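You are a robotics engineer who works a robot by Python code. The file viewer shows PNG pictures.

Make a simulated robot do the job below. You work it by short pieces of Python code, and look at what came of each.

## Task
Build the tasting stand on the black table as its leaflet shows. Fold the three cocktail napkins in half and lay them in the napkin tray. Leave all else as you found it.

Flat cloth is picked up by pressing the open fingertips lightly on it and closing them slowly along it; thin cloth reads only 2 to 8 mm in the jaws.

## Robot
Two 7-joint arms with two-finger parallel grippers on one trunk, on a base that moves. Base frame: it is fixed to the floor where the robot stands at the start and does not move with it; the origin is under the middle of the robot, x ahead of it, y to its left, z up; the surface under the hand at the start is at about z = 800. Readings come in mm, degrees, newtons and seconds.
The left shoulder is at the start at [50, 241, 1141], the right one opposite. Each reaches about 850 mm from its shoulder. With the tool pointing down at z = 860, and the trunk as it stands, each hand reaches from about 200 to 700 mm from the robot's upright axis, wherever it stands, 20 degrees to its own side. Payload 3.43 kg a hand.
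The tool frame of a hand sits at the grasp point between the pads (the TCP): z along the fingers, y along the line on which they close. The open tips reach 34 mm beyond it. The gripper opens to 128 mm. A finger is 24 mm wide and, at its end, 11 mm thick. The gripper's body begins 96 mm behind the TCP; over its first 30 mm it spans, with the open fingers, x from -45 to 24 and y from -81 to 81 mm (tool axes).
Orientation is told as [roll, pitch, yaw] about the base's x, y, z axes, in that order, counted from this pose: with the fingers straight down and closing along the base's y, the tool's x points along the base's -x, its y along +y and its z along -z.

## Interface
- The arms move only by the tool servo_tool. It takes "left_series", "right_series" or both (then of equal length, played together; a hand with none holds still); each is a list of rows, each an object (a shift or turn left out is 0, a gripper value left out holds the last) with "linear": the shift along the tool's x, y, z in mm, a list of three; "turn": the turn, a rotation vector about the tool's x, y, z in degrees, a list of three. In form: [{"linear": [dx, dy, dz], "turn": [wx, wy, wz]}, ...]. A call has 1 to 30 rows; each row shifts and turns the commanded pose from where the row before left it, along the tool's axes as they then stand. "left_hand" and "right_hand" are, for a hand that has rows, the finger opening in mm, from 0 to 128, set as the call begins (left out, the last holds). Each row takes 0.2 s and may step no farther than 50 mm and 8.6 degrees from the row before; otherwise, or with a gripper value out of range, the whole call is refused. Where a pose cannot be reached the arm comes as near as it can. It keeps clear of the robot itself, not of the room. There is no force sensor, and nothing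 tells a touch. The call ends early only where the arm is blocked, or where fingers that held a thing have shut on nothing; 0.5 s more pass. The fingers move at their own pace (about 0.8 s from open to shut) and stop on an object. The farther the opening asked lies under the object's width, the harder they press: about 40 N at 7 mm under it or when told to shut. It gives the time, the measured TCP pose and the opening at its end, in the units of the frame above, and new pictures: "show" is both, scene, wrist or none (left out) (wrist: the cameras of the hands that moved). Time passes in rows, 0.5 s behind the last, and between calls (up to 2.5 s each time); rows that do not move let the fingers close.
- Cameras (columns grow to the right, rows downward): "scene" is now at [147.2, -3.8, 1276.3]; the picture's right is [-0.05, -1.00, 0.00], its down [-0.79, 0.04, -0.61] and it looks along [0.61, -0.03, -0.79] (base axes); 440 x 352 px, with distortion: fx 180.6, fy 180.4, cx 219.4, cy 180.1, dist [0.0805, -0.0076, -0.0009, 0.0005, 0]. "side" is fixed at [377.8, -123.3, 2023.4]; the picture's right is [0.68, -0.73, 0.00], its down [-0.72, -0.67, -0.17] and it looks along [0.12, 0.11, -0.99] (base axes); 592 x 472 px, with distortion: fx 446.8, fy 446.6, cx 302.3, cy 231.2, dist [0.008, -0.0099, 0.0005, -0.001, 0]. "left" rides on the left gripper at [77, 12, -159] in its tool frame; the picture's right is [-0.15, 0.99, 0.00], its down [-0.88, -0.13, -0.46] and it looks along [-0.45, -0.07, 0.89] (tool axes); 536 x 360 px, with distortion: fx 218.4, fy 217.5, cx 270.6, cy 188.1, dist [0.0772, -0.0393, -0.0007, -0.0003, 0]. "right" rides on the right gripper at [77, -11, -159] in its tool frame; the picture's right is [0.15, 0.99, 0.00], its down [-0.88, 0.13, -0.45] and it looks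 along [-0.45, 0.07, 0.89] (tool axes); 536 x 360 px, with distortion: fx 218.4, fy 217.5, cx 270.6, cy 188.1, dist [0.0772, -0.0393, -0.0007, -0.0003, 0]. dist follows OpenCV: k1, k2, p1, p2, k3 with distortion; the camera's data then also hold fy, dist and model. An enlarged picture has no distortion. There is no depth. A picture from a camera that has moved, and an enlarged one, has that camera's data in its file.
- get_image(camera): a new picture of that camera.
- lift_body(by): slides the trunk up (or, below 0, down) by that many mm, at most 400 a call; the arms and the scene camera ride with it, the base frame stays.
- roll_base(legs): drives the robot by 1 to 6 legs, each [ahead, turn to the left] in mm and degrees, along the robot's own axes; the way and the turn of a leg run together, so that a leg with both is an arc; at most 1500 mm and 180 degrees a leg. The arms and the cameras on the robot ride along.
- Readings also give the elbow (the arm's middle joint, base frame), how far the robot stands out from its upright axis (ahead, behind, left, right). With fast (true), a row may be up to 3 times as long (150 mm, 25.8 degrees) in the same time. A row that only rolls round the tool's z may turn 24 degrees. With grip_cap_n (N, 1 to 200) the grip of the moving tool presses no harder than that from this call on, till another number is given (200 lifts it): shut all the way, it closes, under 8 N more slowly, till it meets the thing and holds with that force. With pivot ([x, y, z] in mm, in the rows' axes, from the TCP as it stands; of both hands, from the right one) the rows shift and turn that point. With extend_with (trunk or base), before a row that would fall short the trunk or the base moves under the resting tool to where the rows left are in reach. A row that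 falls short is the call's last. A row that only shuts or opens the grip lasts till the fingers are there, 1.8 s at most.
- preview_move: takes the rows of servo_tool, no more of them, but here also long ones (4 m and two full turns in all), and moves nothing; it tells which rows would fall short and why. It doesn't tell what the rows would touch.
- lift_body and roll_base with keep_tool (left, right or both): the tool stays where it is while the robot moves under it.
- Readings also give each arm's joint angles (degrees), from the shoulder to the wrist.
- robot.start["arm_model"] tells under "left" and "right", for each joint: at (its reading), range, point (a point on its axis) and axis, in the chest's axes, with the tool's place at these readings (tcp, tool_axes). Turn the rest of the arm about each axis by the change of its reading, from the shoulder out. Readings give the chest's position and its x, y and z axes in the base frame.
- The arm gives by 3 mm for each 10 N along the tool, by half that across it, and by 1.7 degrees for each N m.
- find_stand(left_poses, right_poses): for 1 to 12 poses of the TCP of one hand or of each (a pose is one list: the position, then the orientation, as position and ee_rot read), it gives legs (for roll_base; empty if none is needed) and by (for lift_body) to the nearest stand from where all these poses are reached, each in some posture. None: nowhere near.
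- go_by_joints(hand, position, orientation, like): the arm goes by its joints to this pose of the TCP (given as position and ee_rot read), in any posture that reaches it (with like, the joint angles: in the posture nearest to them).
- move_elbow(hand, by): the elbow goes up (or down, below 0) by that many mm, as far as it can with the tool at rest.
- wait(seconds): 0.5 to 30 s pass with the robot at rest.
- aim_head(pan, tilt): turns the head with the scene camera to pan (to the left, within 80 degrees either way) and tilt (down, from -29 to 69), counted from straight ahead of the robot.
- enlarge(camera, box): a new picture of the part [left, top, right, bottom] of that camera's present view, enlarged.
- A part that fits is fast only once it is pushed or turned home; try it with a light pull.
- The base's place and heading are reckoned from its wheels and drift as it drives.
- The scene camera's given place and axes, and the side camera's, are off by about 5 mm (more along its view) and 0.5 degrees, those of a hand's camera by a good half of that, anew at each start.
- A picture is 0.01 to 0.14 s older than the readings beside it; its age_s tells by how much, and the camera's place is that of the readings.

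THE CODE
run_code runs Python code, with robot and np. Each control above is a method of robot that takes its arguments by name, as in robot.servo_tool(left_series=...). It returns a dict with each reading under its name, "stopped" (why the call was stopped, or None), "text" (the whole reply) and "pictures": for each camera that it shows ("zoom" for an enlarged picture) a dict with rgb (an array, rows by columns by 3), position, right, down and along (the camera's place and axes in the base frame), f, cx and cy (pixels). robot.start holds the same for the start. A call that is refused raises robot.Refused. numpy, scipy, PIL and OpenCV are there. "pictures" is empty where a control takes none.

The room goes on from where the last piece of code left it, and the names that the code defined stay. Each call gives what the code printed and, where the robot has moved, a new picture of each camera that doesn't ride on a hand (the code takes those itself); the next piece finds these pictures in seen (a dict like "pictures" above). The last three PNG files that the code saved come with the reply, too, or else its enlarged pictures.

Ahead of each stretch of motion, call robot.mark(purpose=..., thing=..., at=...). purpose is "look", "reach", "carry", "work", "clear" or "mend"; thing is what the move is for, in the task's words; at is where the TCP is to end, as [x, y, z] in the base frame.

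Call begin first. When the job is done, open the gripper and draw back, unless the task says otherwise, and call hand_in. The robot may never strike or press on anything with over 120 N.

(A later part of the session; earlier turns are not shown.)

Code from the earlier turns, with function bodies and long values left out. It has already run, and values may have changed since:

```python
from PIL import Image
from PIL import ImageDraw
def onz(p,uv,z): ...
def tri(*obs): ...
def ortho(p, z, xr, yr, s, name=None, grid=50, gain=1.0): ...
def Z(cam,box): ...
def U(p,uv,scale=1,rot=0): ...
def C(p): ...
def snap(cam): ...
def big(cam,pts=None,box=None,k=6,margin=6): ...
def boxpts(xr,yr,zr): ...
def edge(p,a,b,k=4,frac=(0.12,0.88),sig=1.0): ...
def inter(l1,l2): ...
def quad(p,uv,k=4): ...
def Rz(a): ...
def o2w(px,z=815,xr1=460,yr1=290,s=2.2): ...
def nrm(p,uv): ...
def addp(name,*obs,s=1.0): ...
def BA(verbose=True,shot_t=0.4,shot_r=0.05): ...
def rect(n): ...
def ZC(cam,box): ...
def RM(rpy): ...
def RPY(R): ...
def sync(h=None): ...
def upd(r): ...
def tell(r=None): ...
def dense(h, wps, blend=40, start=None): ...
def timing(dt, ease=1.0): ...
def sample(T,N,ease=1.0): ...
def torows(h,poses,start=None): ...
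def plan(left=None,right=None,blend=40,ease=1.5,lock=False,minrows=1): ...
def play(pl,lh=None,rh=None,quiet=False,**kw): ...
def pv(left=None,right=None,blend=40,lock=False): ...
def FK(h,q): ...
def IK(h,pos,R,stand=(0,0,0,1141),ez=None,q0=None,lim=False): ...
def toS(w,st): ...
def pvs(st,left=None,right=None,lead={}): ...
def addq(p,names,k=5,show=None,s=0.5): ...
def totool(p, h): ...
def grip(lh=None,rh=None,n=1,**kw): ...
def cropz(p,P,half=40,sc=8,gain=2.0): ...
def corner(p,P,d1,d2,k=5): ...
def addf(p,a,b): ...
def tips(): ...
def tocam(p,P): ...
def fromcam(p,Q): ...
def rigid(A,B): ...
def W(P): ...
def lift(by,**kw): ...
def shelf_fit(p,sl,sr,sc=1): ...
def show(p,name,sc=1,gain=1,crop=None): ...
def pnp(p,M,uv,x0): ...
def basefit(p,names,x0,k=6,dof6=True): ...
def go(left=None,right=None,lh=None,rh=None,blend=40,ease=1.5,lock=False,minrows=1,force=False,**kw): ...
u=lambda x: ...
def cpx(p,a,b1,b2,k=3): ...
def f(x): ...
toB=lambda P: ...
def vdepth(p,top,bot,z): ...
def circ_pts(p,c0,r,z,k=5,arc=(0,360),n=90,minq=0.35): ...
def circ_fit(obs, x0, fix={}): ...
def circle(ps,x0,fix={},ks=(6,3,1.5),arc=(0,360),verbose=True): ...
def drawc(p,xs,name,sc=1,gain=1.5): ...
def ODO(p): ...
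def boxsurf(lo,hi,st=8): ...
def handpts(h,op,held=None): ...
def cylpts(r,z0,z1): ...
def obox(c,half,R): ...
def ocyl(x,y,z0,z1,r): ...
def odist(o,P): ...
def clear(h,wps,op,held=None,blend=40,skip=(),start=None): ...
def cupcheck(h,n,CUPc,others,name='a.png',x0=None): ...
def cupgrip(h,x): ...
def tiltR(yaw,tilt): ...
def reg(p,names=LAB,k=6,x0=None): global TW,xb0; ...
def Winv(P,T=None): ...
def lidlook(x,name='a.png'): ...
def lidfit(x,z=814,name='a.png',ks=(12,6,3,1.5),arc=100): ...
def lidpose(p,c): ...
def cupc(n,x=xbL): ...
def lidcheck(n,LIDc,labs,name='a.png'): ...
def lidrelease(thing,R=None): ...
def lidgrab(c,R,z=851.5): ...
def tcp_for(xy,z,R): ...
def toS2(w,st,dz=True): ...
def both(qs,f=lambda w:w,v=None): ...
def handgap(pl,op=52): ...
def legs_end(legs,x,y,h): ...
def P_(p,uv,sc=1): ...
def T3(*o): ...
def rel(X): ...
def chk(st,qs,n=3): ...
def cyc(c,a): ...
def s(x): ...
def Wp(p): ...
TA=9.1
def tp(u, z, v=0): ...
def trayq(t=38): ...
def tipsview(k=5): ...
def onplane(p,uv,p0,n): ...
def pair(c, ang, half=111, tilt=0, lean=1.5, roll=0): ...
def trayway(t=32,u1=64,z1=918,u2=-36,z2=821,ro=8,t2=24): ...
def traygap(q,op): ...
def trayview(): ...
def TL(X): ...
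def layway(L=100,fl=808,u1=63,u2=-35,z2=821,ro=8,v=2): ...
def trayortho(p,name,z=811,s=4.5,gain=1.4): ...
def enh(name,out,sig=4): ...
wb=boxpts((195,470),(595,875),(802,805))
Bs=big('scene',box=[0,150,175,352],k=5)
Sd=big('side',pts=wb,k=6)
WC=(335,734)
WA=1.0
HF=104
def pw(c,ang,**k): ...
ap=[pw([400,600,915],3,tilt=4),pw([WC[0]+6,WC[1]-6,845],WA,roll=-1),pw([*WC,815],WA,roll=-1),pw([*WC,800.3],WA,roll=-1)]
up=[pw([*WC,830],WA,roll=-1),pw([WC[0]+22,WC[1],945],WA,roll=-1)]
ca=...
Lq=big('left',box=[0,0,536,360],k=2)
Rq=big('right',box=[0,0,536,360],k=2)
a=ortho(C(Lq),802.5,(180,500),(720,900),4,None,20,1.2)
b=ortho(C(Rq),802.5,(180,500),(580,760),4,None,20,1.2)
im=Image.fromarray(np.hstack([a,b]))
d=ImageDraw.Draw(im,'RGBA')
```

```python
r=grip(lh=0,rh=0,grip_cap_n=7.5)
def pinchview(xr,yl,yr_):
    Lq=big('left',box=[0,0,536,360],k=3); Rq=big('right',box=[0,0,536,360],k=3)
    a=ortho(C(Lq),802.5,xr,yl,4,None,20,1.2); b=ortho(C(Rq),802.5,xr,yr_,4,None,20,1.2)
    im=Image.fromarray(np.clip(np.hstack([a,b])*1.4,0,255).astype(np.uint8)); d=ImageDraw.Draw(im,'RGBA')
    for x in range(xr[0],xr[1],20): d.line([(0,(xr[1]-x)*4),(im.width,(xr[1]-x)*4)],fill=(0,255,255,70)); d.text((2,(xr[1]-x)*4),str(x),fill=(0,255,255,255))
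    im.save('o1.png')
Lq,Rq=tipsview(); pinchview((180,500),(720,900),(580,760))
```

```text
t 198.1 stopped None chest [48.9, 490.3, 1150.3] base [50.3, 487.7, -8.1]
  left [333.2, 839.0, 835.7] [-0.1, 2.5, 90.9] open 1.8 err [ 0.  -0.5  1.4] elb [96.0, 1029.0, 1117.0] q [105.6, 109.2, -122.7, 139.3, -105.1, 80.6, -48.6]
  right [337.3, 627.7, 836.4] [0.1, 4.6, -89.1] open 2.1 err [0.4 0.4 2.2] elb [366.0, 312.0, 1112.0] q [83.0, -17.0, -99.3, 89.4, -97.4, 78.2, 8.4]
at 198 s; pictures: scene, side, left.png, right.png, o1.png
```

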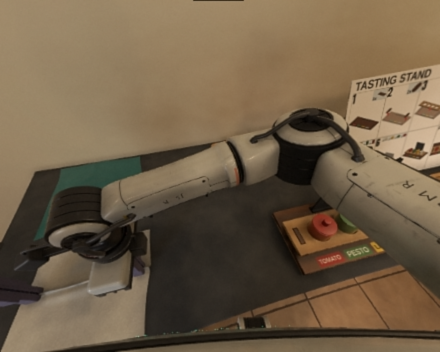

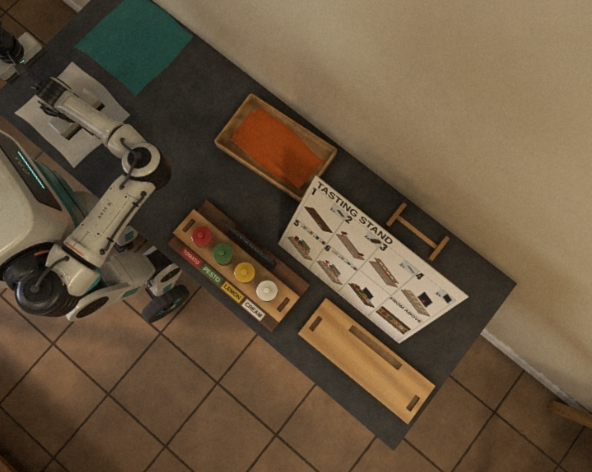

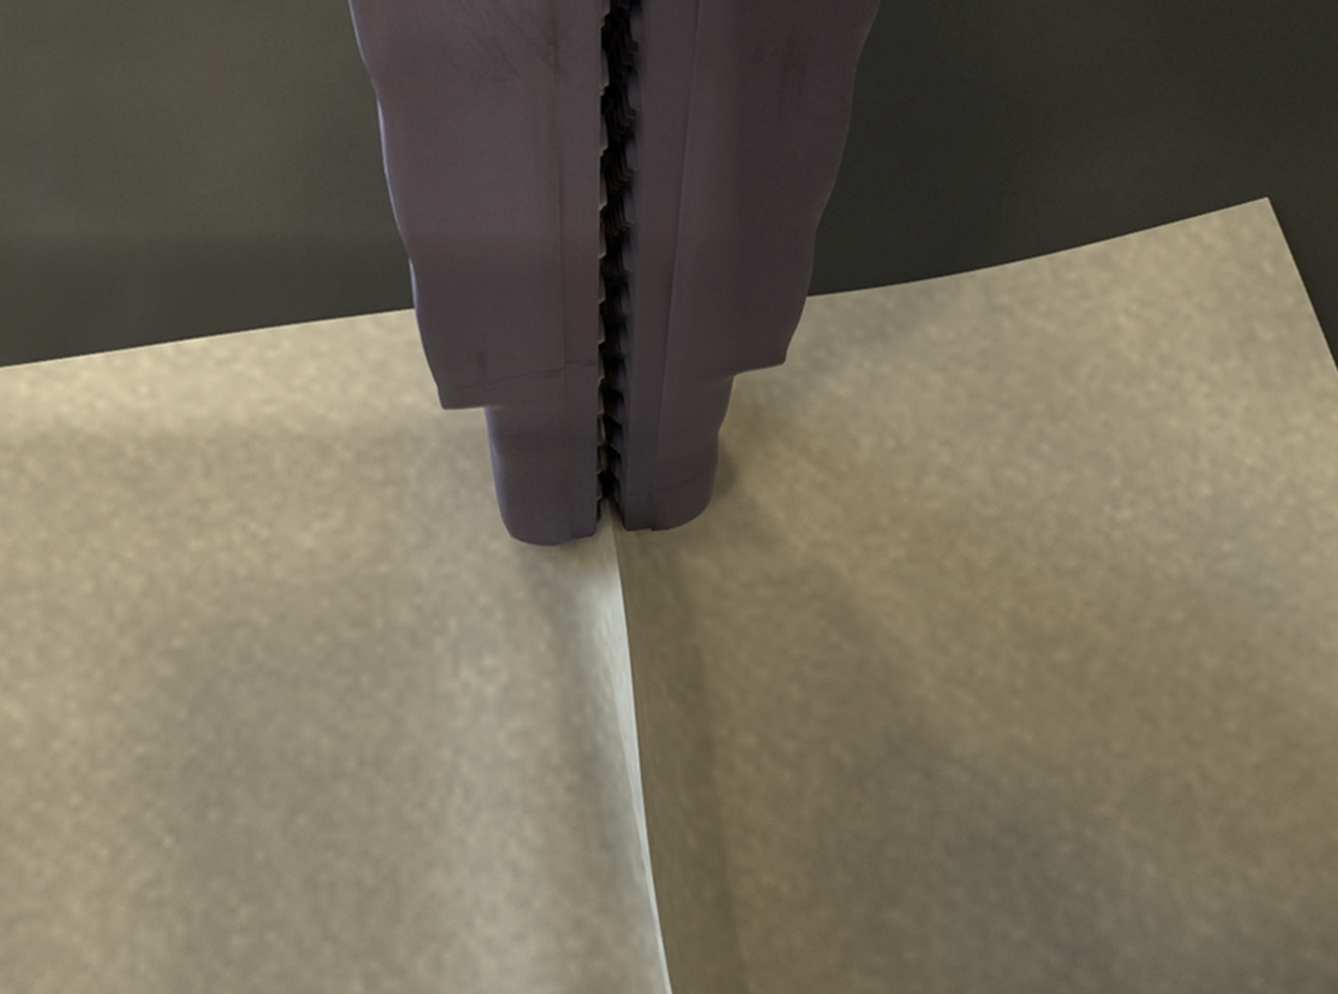

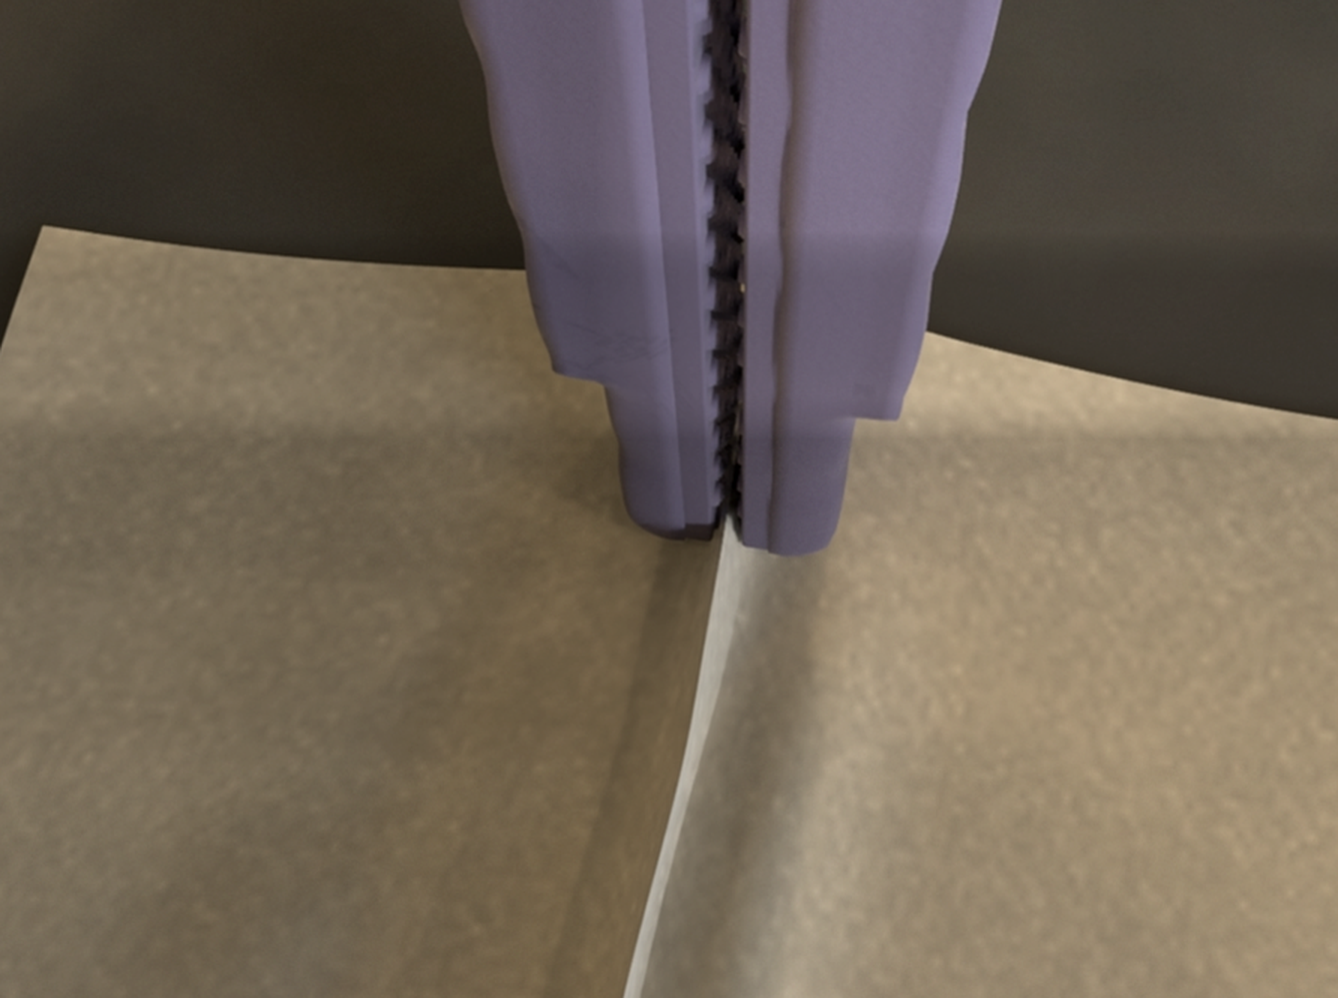

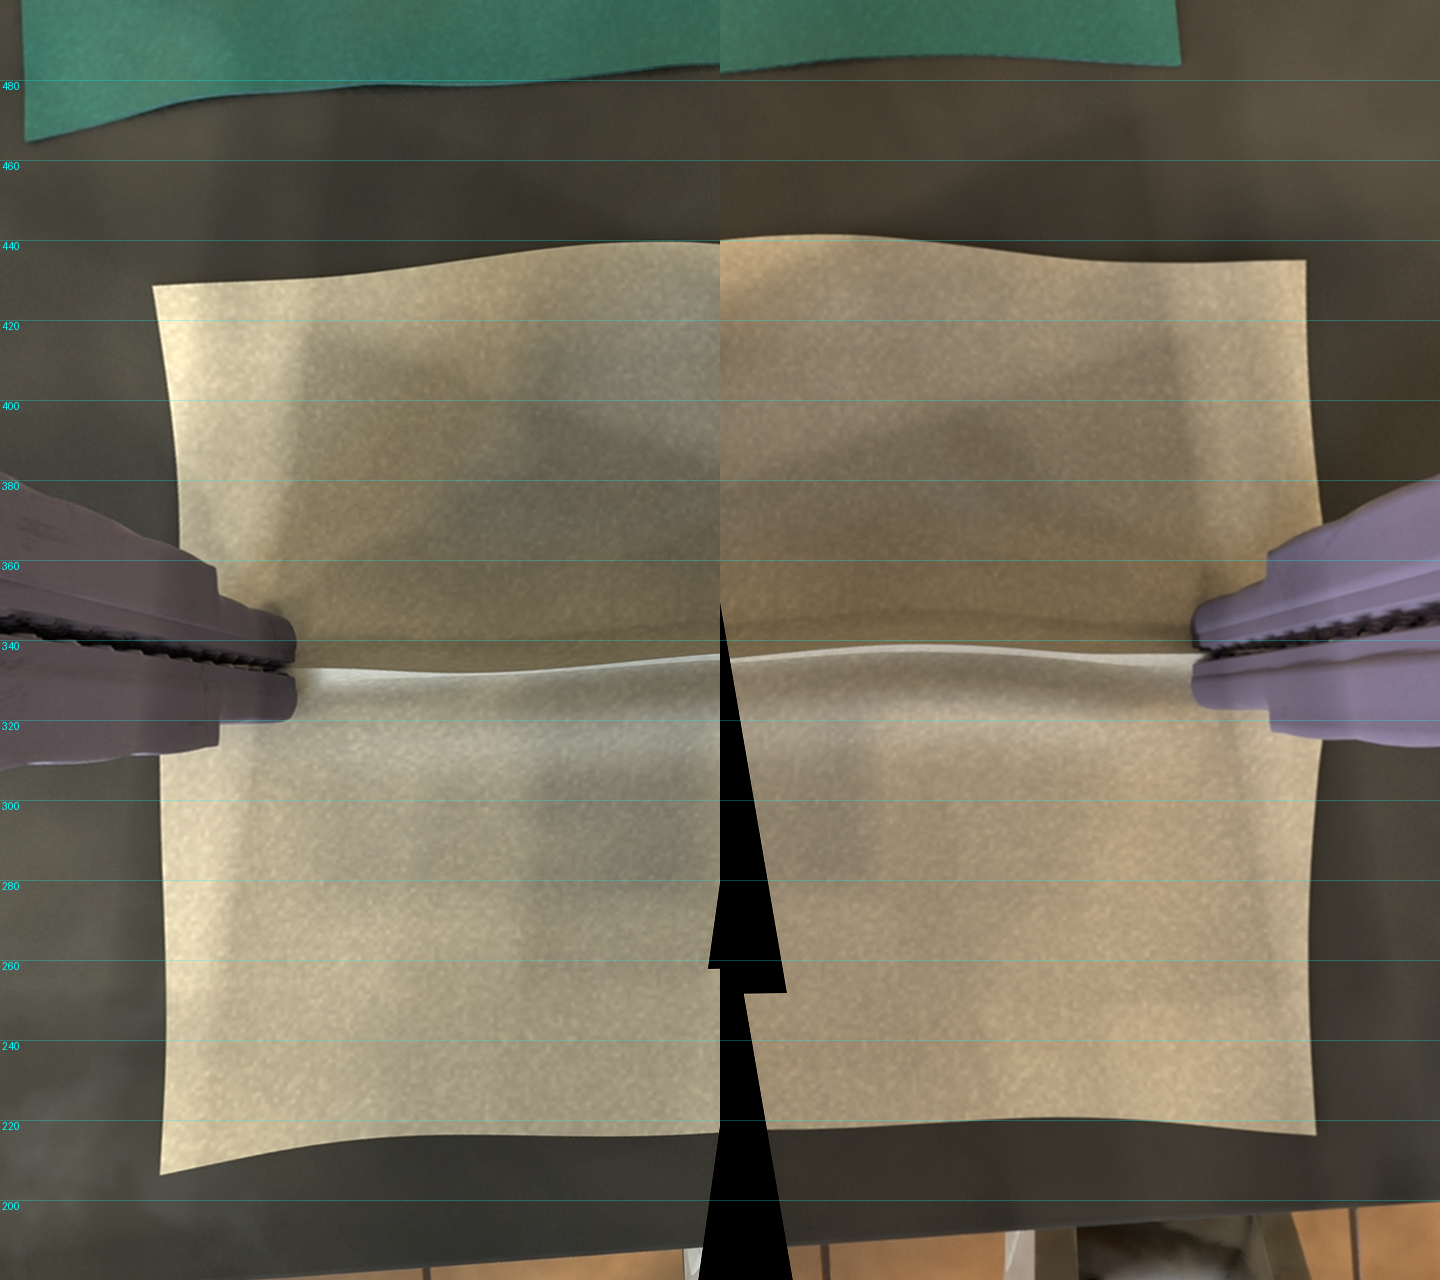

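```python
robot.mark(purpose='work',thing='white cocktail napkin (fold in half)',at=[365,830,1005])
up=[pw([*WC,830],WA,roll=-1),pw([WC[0]+20,WC[1],930],WA,roll=-1),pw([WC[0]+42,WC[1]-30,972],WA+.5,tilt=2)]
r=go(**both(up,v=[14,26,30]),lock=True,grip_cap_n=25,lh=0,rh=0)
z=Z('scene',[0,160,200,320]); z['cam']='scene'; show(z,'z.png',3,1.3)
a=snap('left'); b=snap('right')
Image.fromarray(np.clip(np.vstack([a['rgb'][::-1,::-1],b['rgb'][::-1,::-1]])*1.3,0,255).astype(np.uint8)).resize((1072,1440),Image.LANCZOS).save('hands.png')
```

```text
t 200.6 stopped None chest [49.3, 490.7, 1149.8] base [50.4, 487.8, -8.1]
  left [372.6, 809.7, 1006.3] [-1.9, 3.4, 91.3] open 2.1 err [-0.4 -0.3  0.4] elb [170.0, 1031.0, 1144.0] q [117.8, 95.3, -94.4, 135.3, -74.1, 104.1, -37.9]
  right [378.7, 597.7, 1006.3] [1.8, 3.3, -88.4] open 2.1 err [ 0.1 -0.2  0.4] elb [369.0, 286.0, 1200.0] q [99.0, -12.0, -80.9, 88.1, -83.2, 94.2, 1.4]
at 201 s; pictures: scene, side, z.png, hands.png
```

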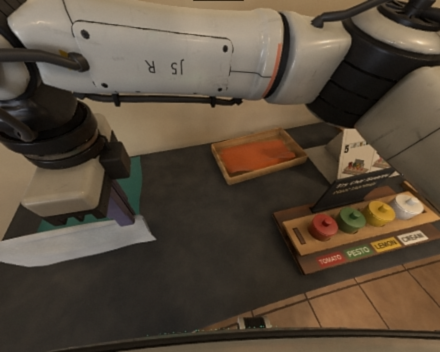

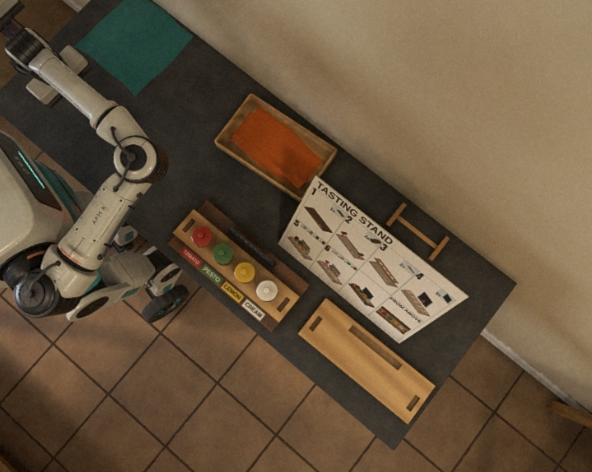

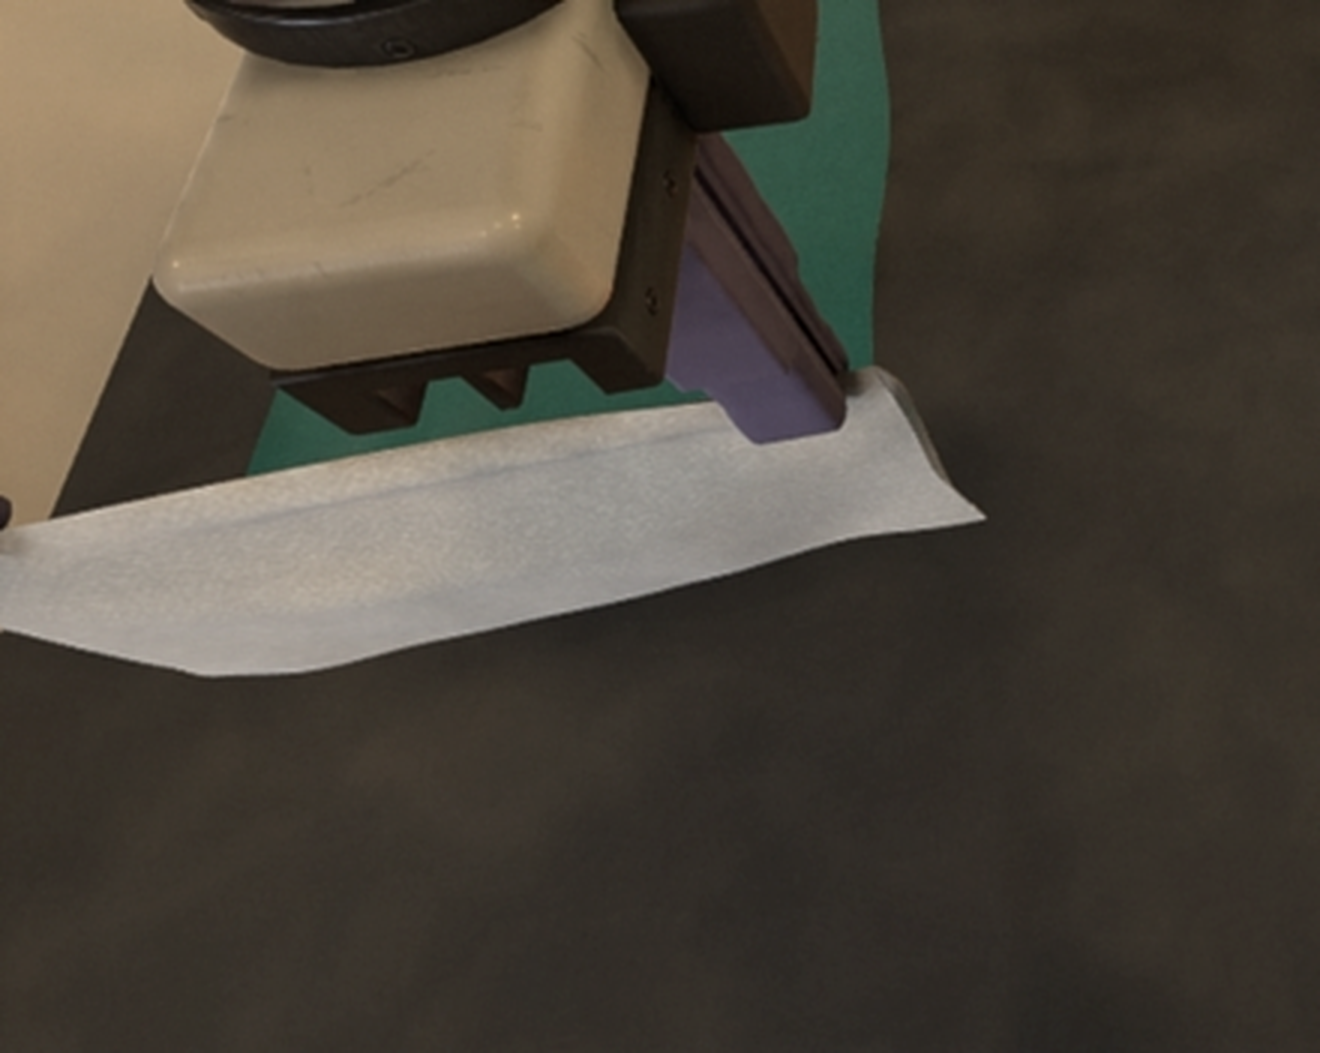

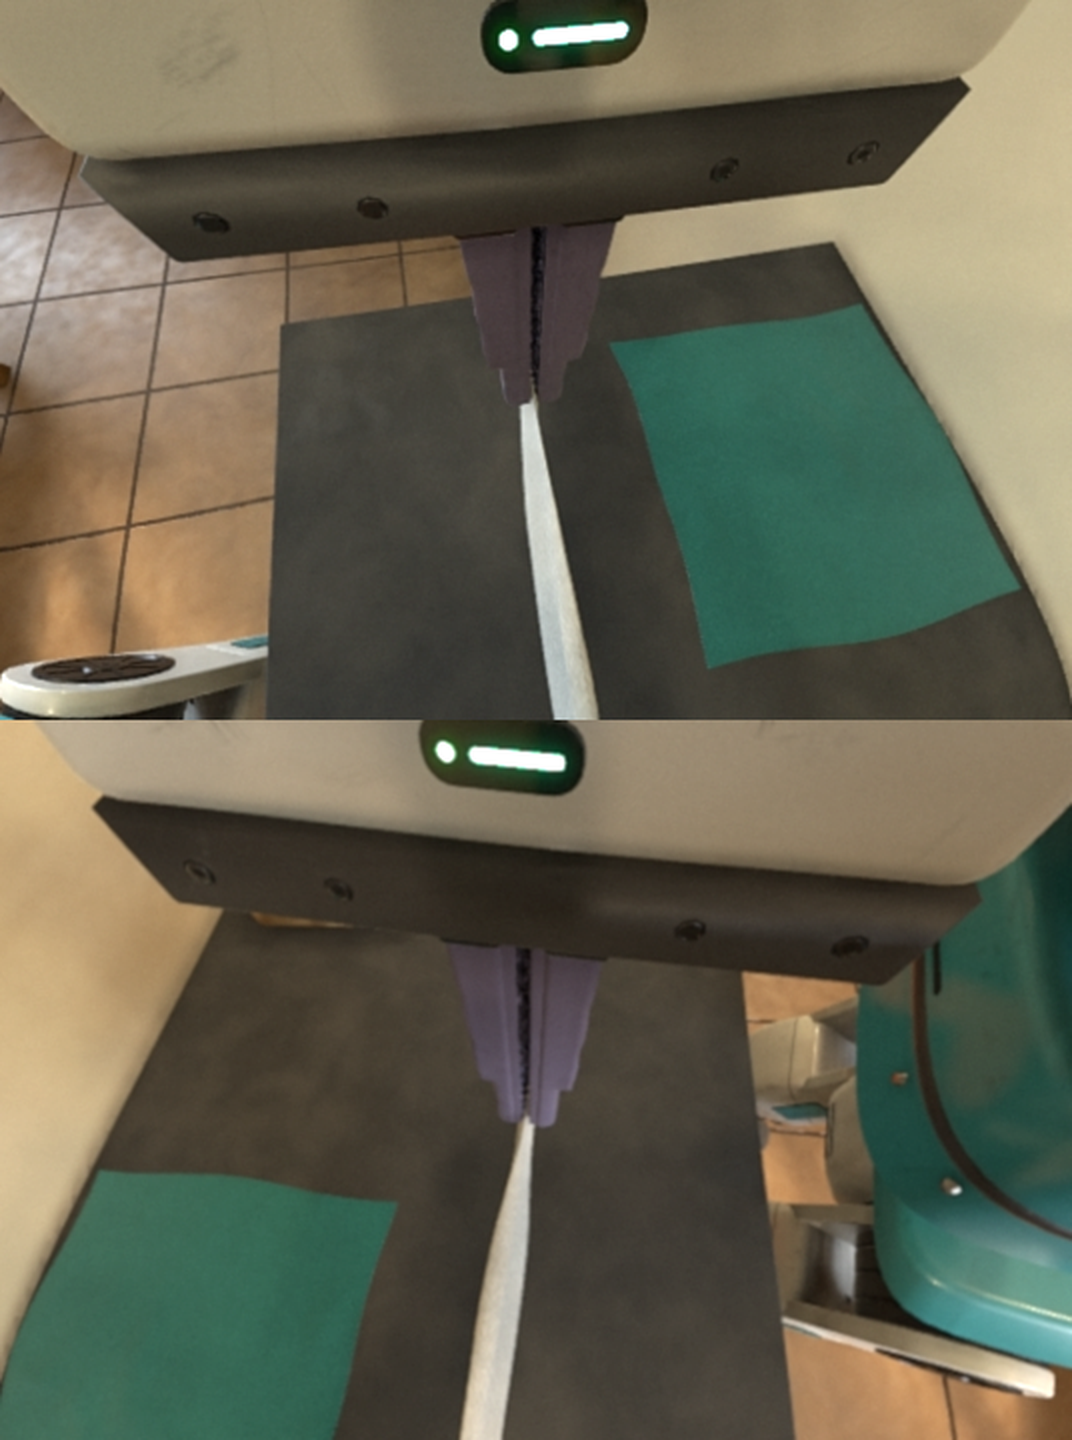

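```python
Lt=big('left',pts=boxpts((460,745),(635,910),(802,803)),k=4); _=ortho(C(Lt),802.5,(450,770),(620,940),4,'o1.png',20,1.3)
robot.mark(purpose='carry',thing='white cocktail napkin (to the napkin tray)',at=[578,338,858])
ca=[pw([500,470,982],5,tilt=12,roll=3),pw([592,268,982],8,tilt=22,roll=6),pw(tp(58,976,2),TA,tilt=32,roll=8),pw(tp(67,950,2),TA,tilt=32,roll=8)]
b=both(ca,v=[44,44,30,14])
for h in b: clear(h,b[h],3,skip=('table',))
r=go(**b,lock=True,blend=60)
s_=Z('side',[200,85,350,205]); s_['cam']='side'; show(s_,'sd.png',2.5,1.3)
z=Z('scene',[190,95,320,199]); z['cam']='scene'; show(z,'z.png',3,1.3)
a=snap('left'); b_=snap('right')
```

```text
left clearance {}
right clearance {'leaflet': (37.4, 3.25), 'wall': (39.4, 4.0)}
t 206.5 stopped None chest [49.4, 490.6, 1150.5] base [50.4, 487.7, -8.1]
  left [680.0, 352.9, 977.5] [-32.5, 9.7, 92.8] open 2.1 err [-1.2 -0.6 -0.8] elb [430.0, 653.0, 1211.0] q [102.3, -1.5, -105.8, 63.0, -102.6, 65.3, -5.8]
  right [715.1, 144.1, 979.1] [32.0, -4.0, -83.3] open 2.1 err [0.7 0.1 0.4] elb [306.0, 49.0, 1147.0] q [88.7, 34.7, -81.7, 65.4, -106.7, 66.6, -73.6]
at 208 s; pictures: scene, side, o1.png, sd.png, z.png
```

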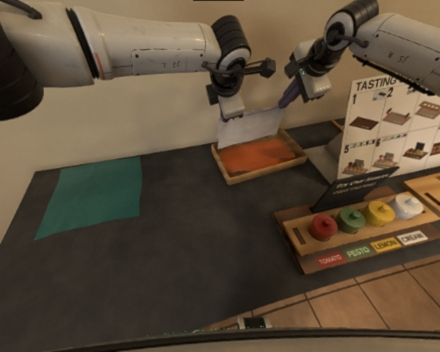

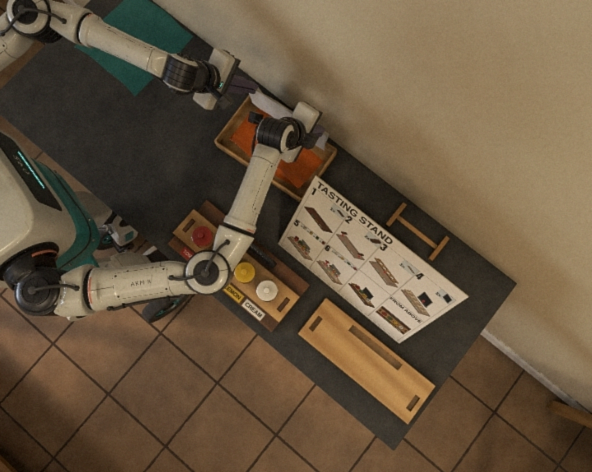

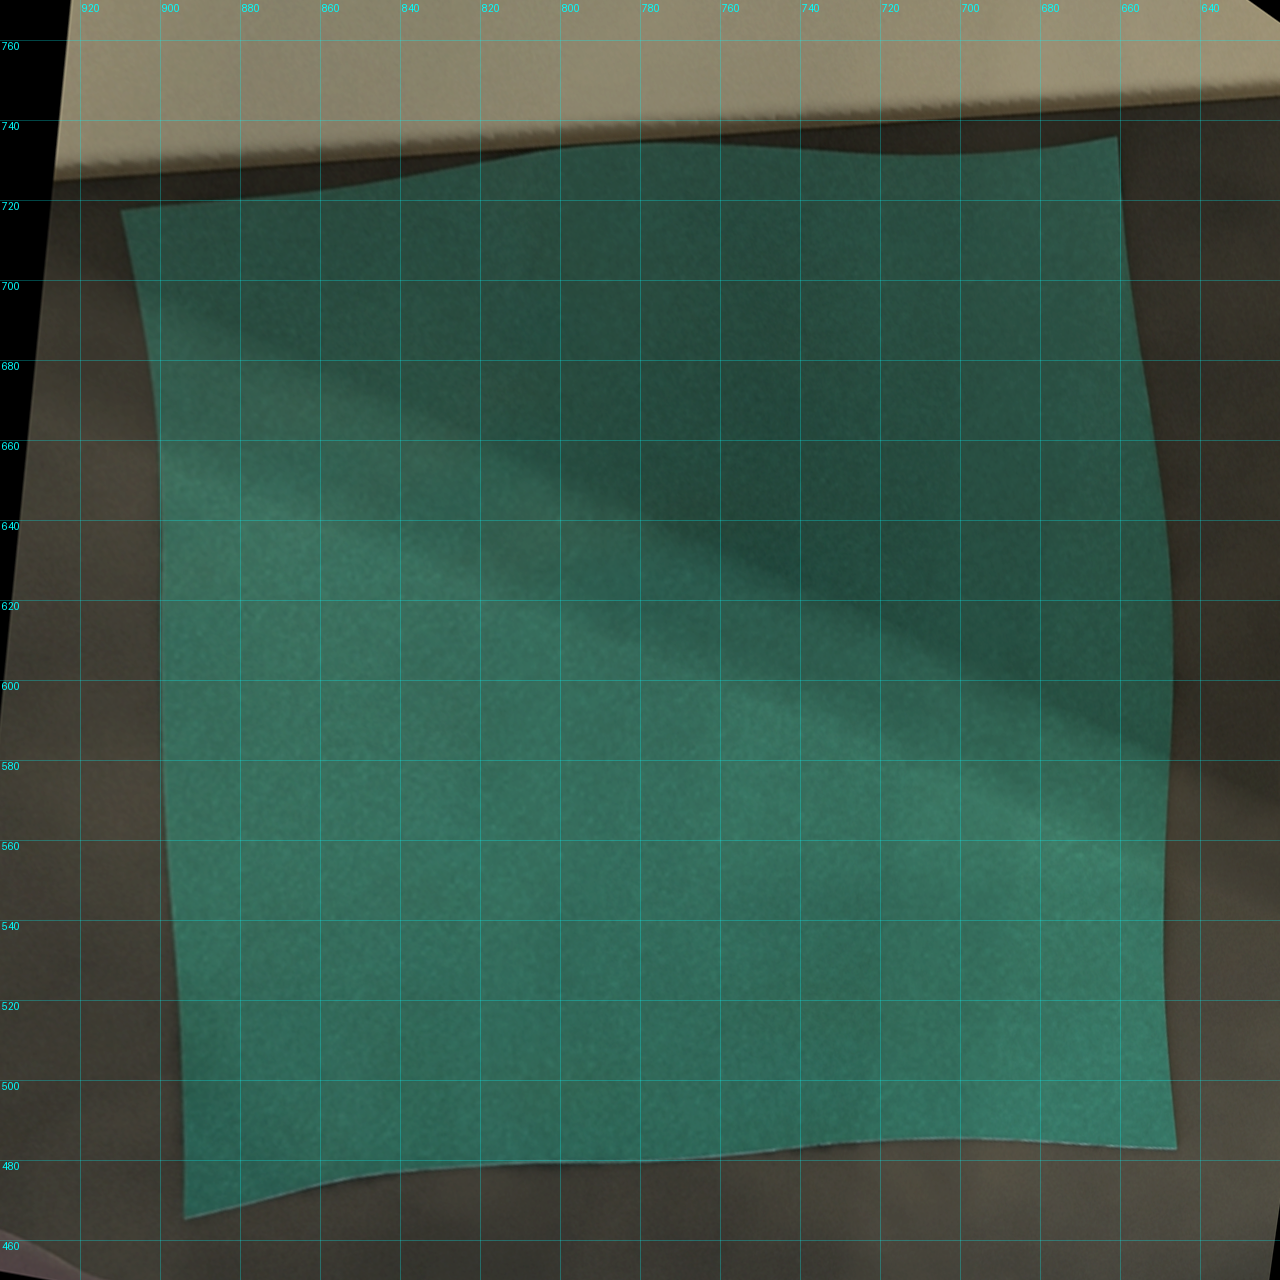

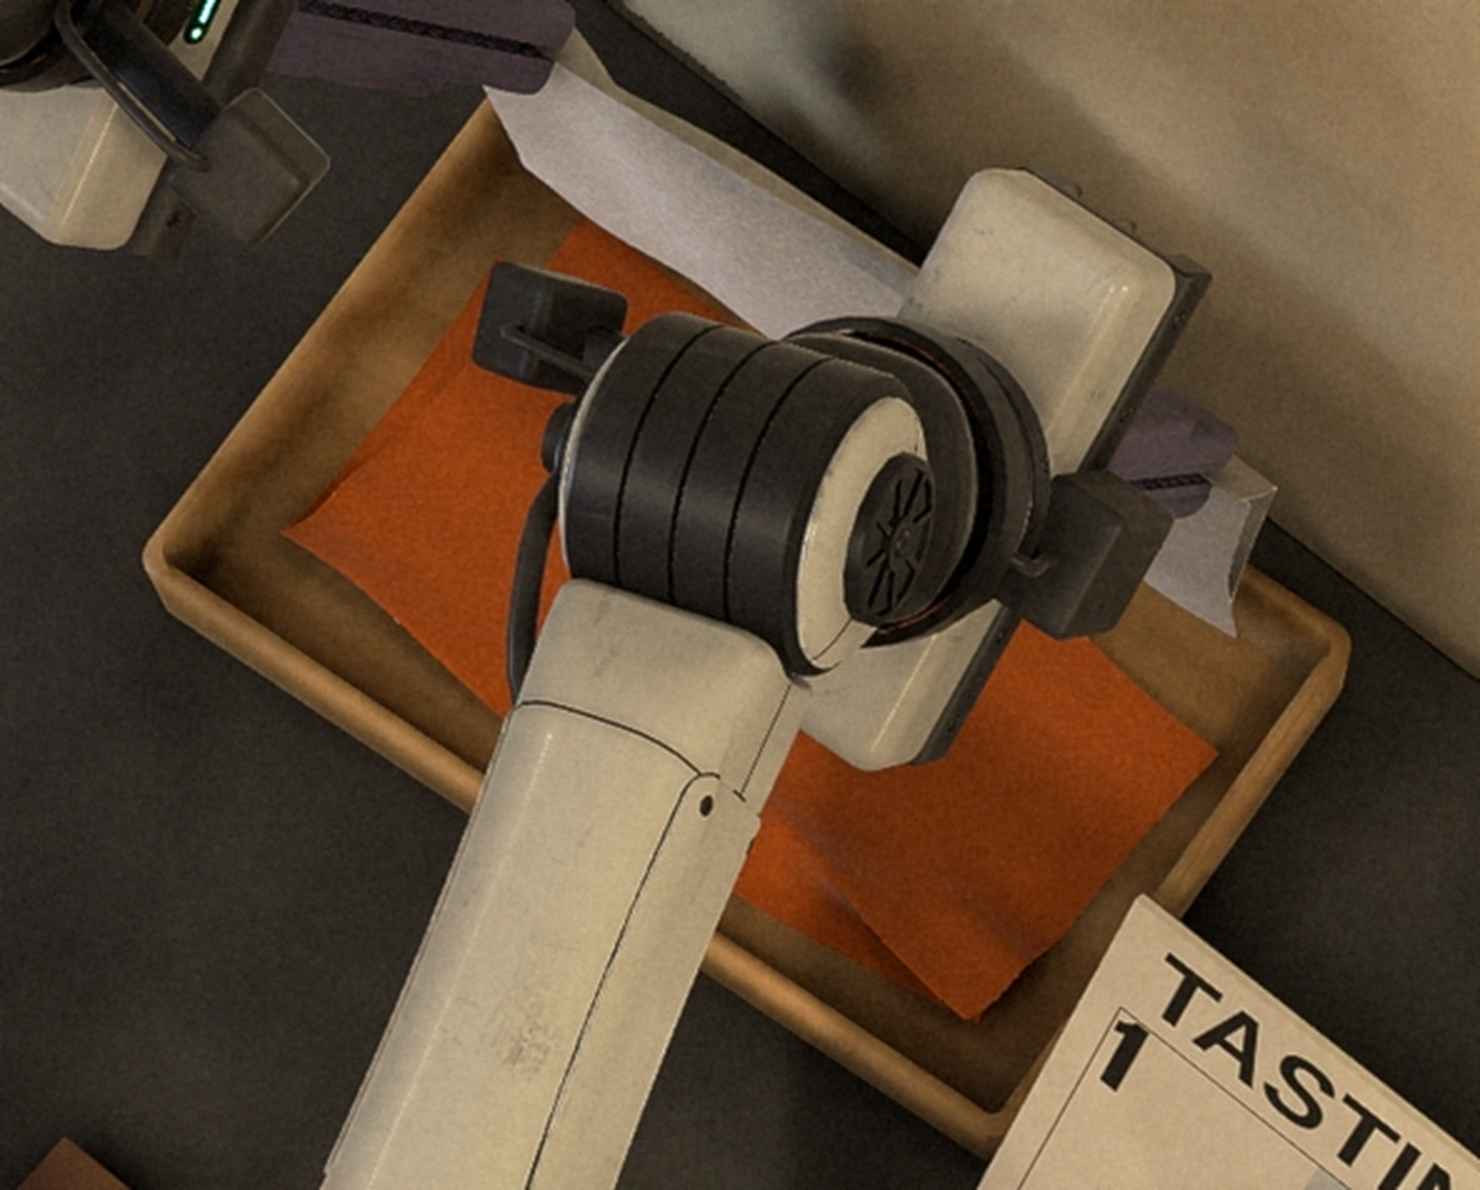

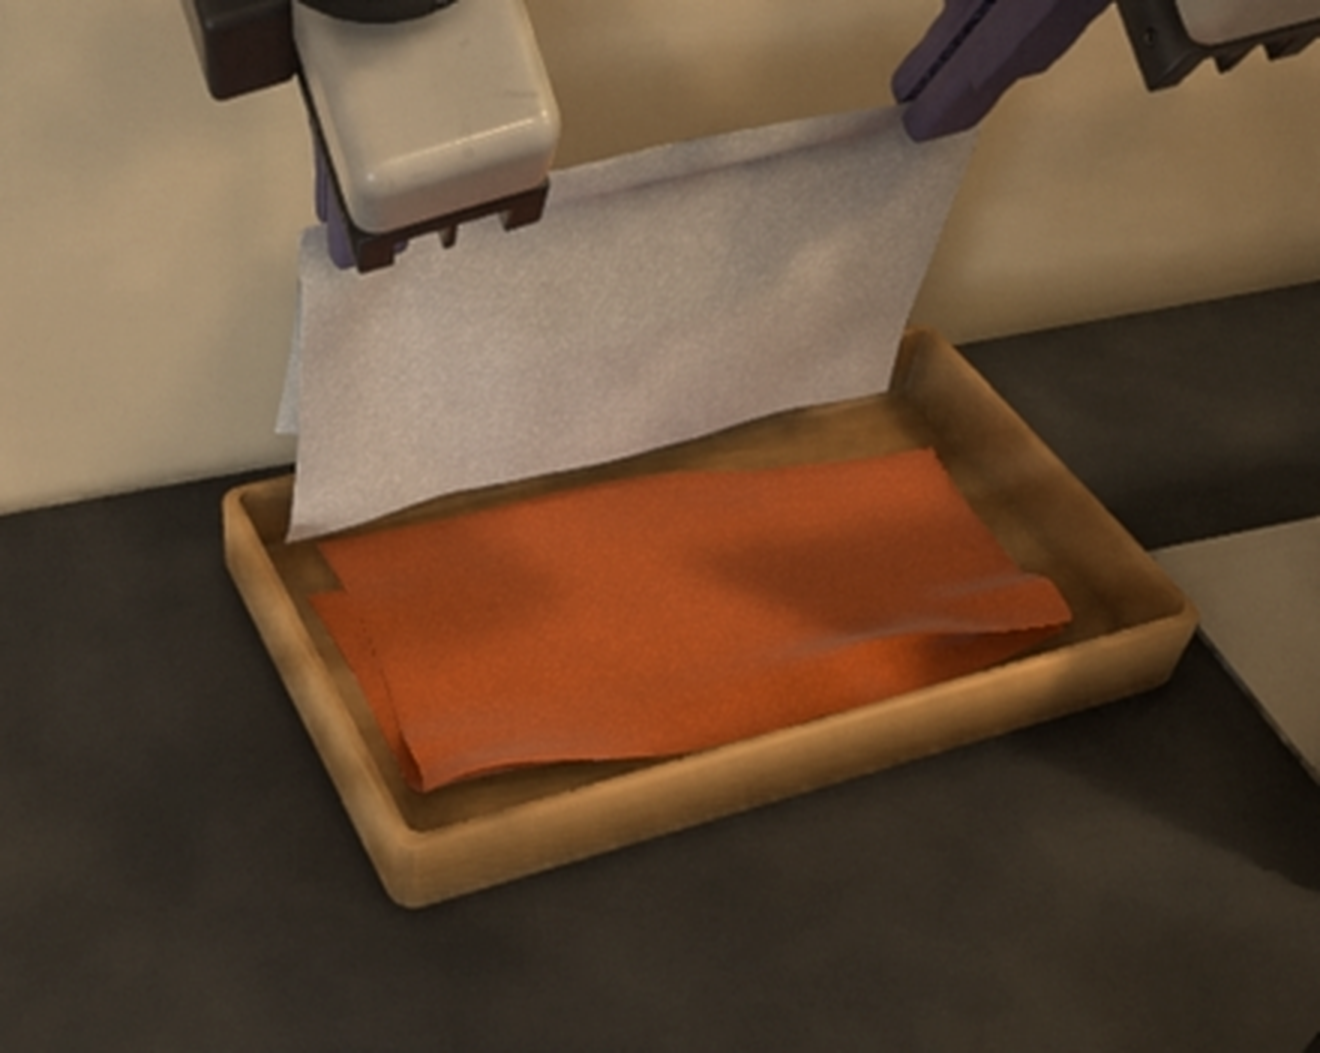

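```python
cz,cs=C(z),ODO(s_)
for n,u1,u2 in[('white near L',(287,542),(523,166)),('white near R',(888,391),(1236,637)),('white far L',(276,433),(484,87)),('orange crease L',(424,792),(282,532)),('orange pleat R',(1071,620),(973,1020)),('orange top L',(320,543),(587,215)),('orange top R',(932,449),(1218,753))]:
    X,e=tri((cz,P_(z,u1,3)),(cs,P_(s_,u2,2.5))); print(n,TL(X),e)
for uv in[(400,505),(500,483),(600,462),(700,433),(800,407)]: print(TL(onplane(cz,P_(z,uv,3),tp(69,900),Rz(np.radians(TA))@[1,0,0])))
```

```text
white near L [ 71.3 130.6 827.3] [3.4, 3.4]
white near R [  70.3 -119.9  829. ] [3.6, 3.6]
white far L [ 67.5 134.4 880. ] [2.2, 2.2]
orange crease L [-55.1 125.9 821.4] [0.5, 0.5]
orange pleat R [ -60.3 -120.1  821.5] [0.6, 0.6]
orange top L [ 76.2 113.2 814.9] [0.4, 0.4]
orange top R [  45.9 -131.4  813.8] [1.1, 1.1]
[ 69.   84.2 830.1]
[ 69.   43.8 828.7]
[ 69.    2.3 826.8]
[ 69.  -39.8 828.8]
[ 69.  -83.1 829.4]
at 208 s; pictures: none, as the robot has not moved
```

```python
z1=Z('scene',[200,100,274,159]); z1['cam']='scene'; show(z1,'z1.png',3,1.5)
s1=Z('side',[225,70,324,149]); s1['cam']='side'; show(s1,'s1.png',2.5,1.5)
a=Z('left',[200,60,400,194]); a['cam']='left'; b_=Z('right',[150,60,350,194]); b_['cam']='right'
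Image.fromarray(np.clip(np.vstack([a['rgb'][::-1,::-1],b_['rgb'][::-1,::-1]])*1.3,0,255).astype(np.uint8)).resize((1072,1440),Image.LANCZOS).save('hands.png')
```

```text
at 208 s; pictures: z1.png, s1.png, hands.png
```

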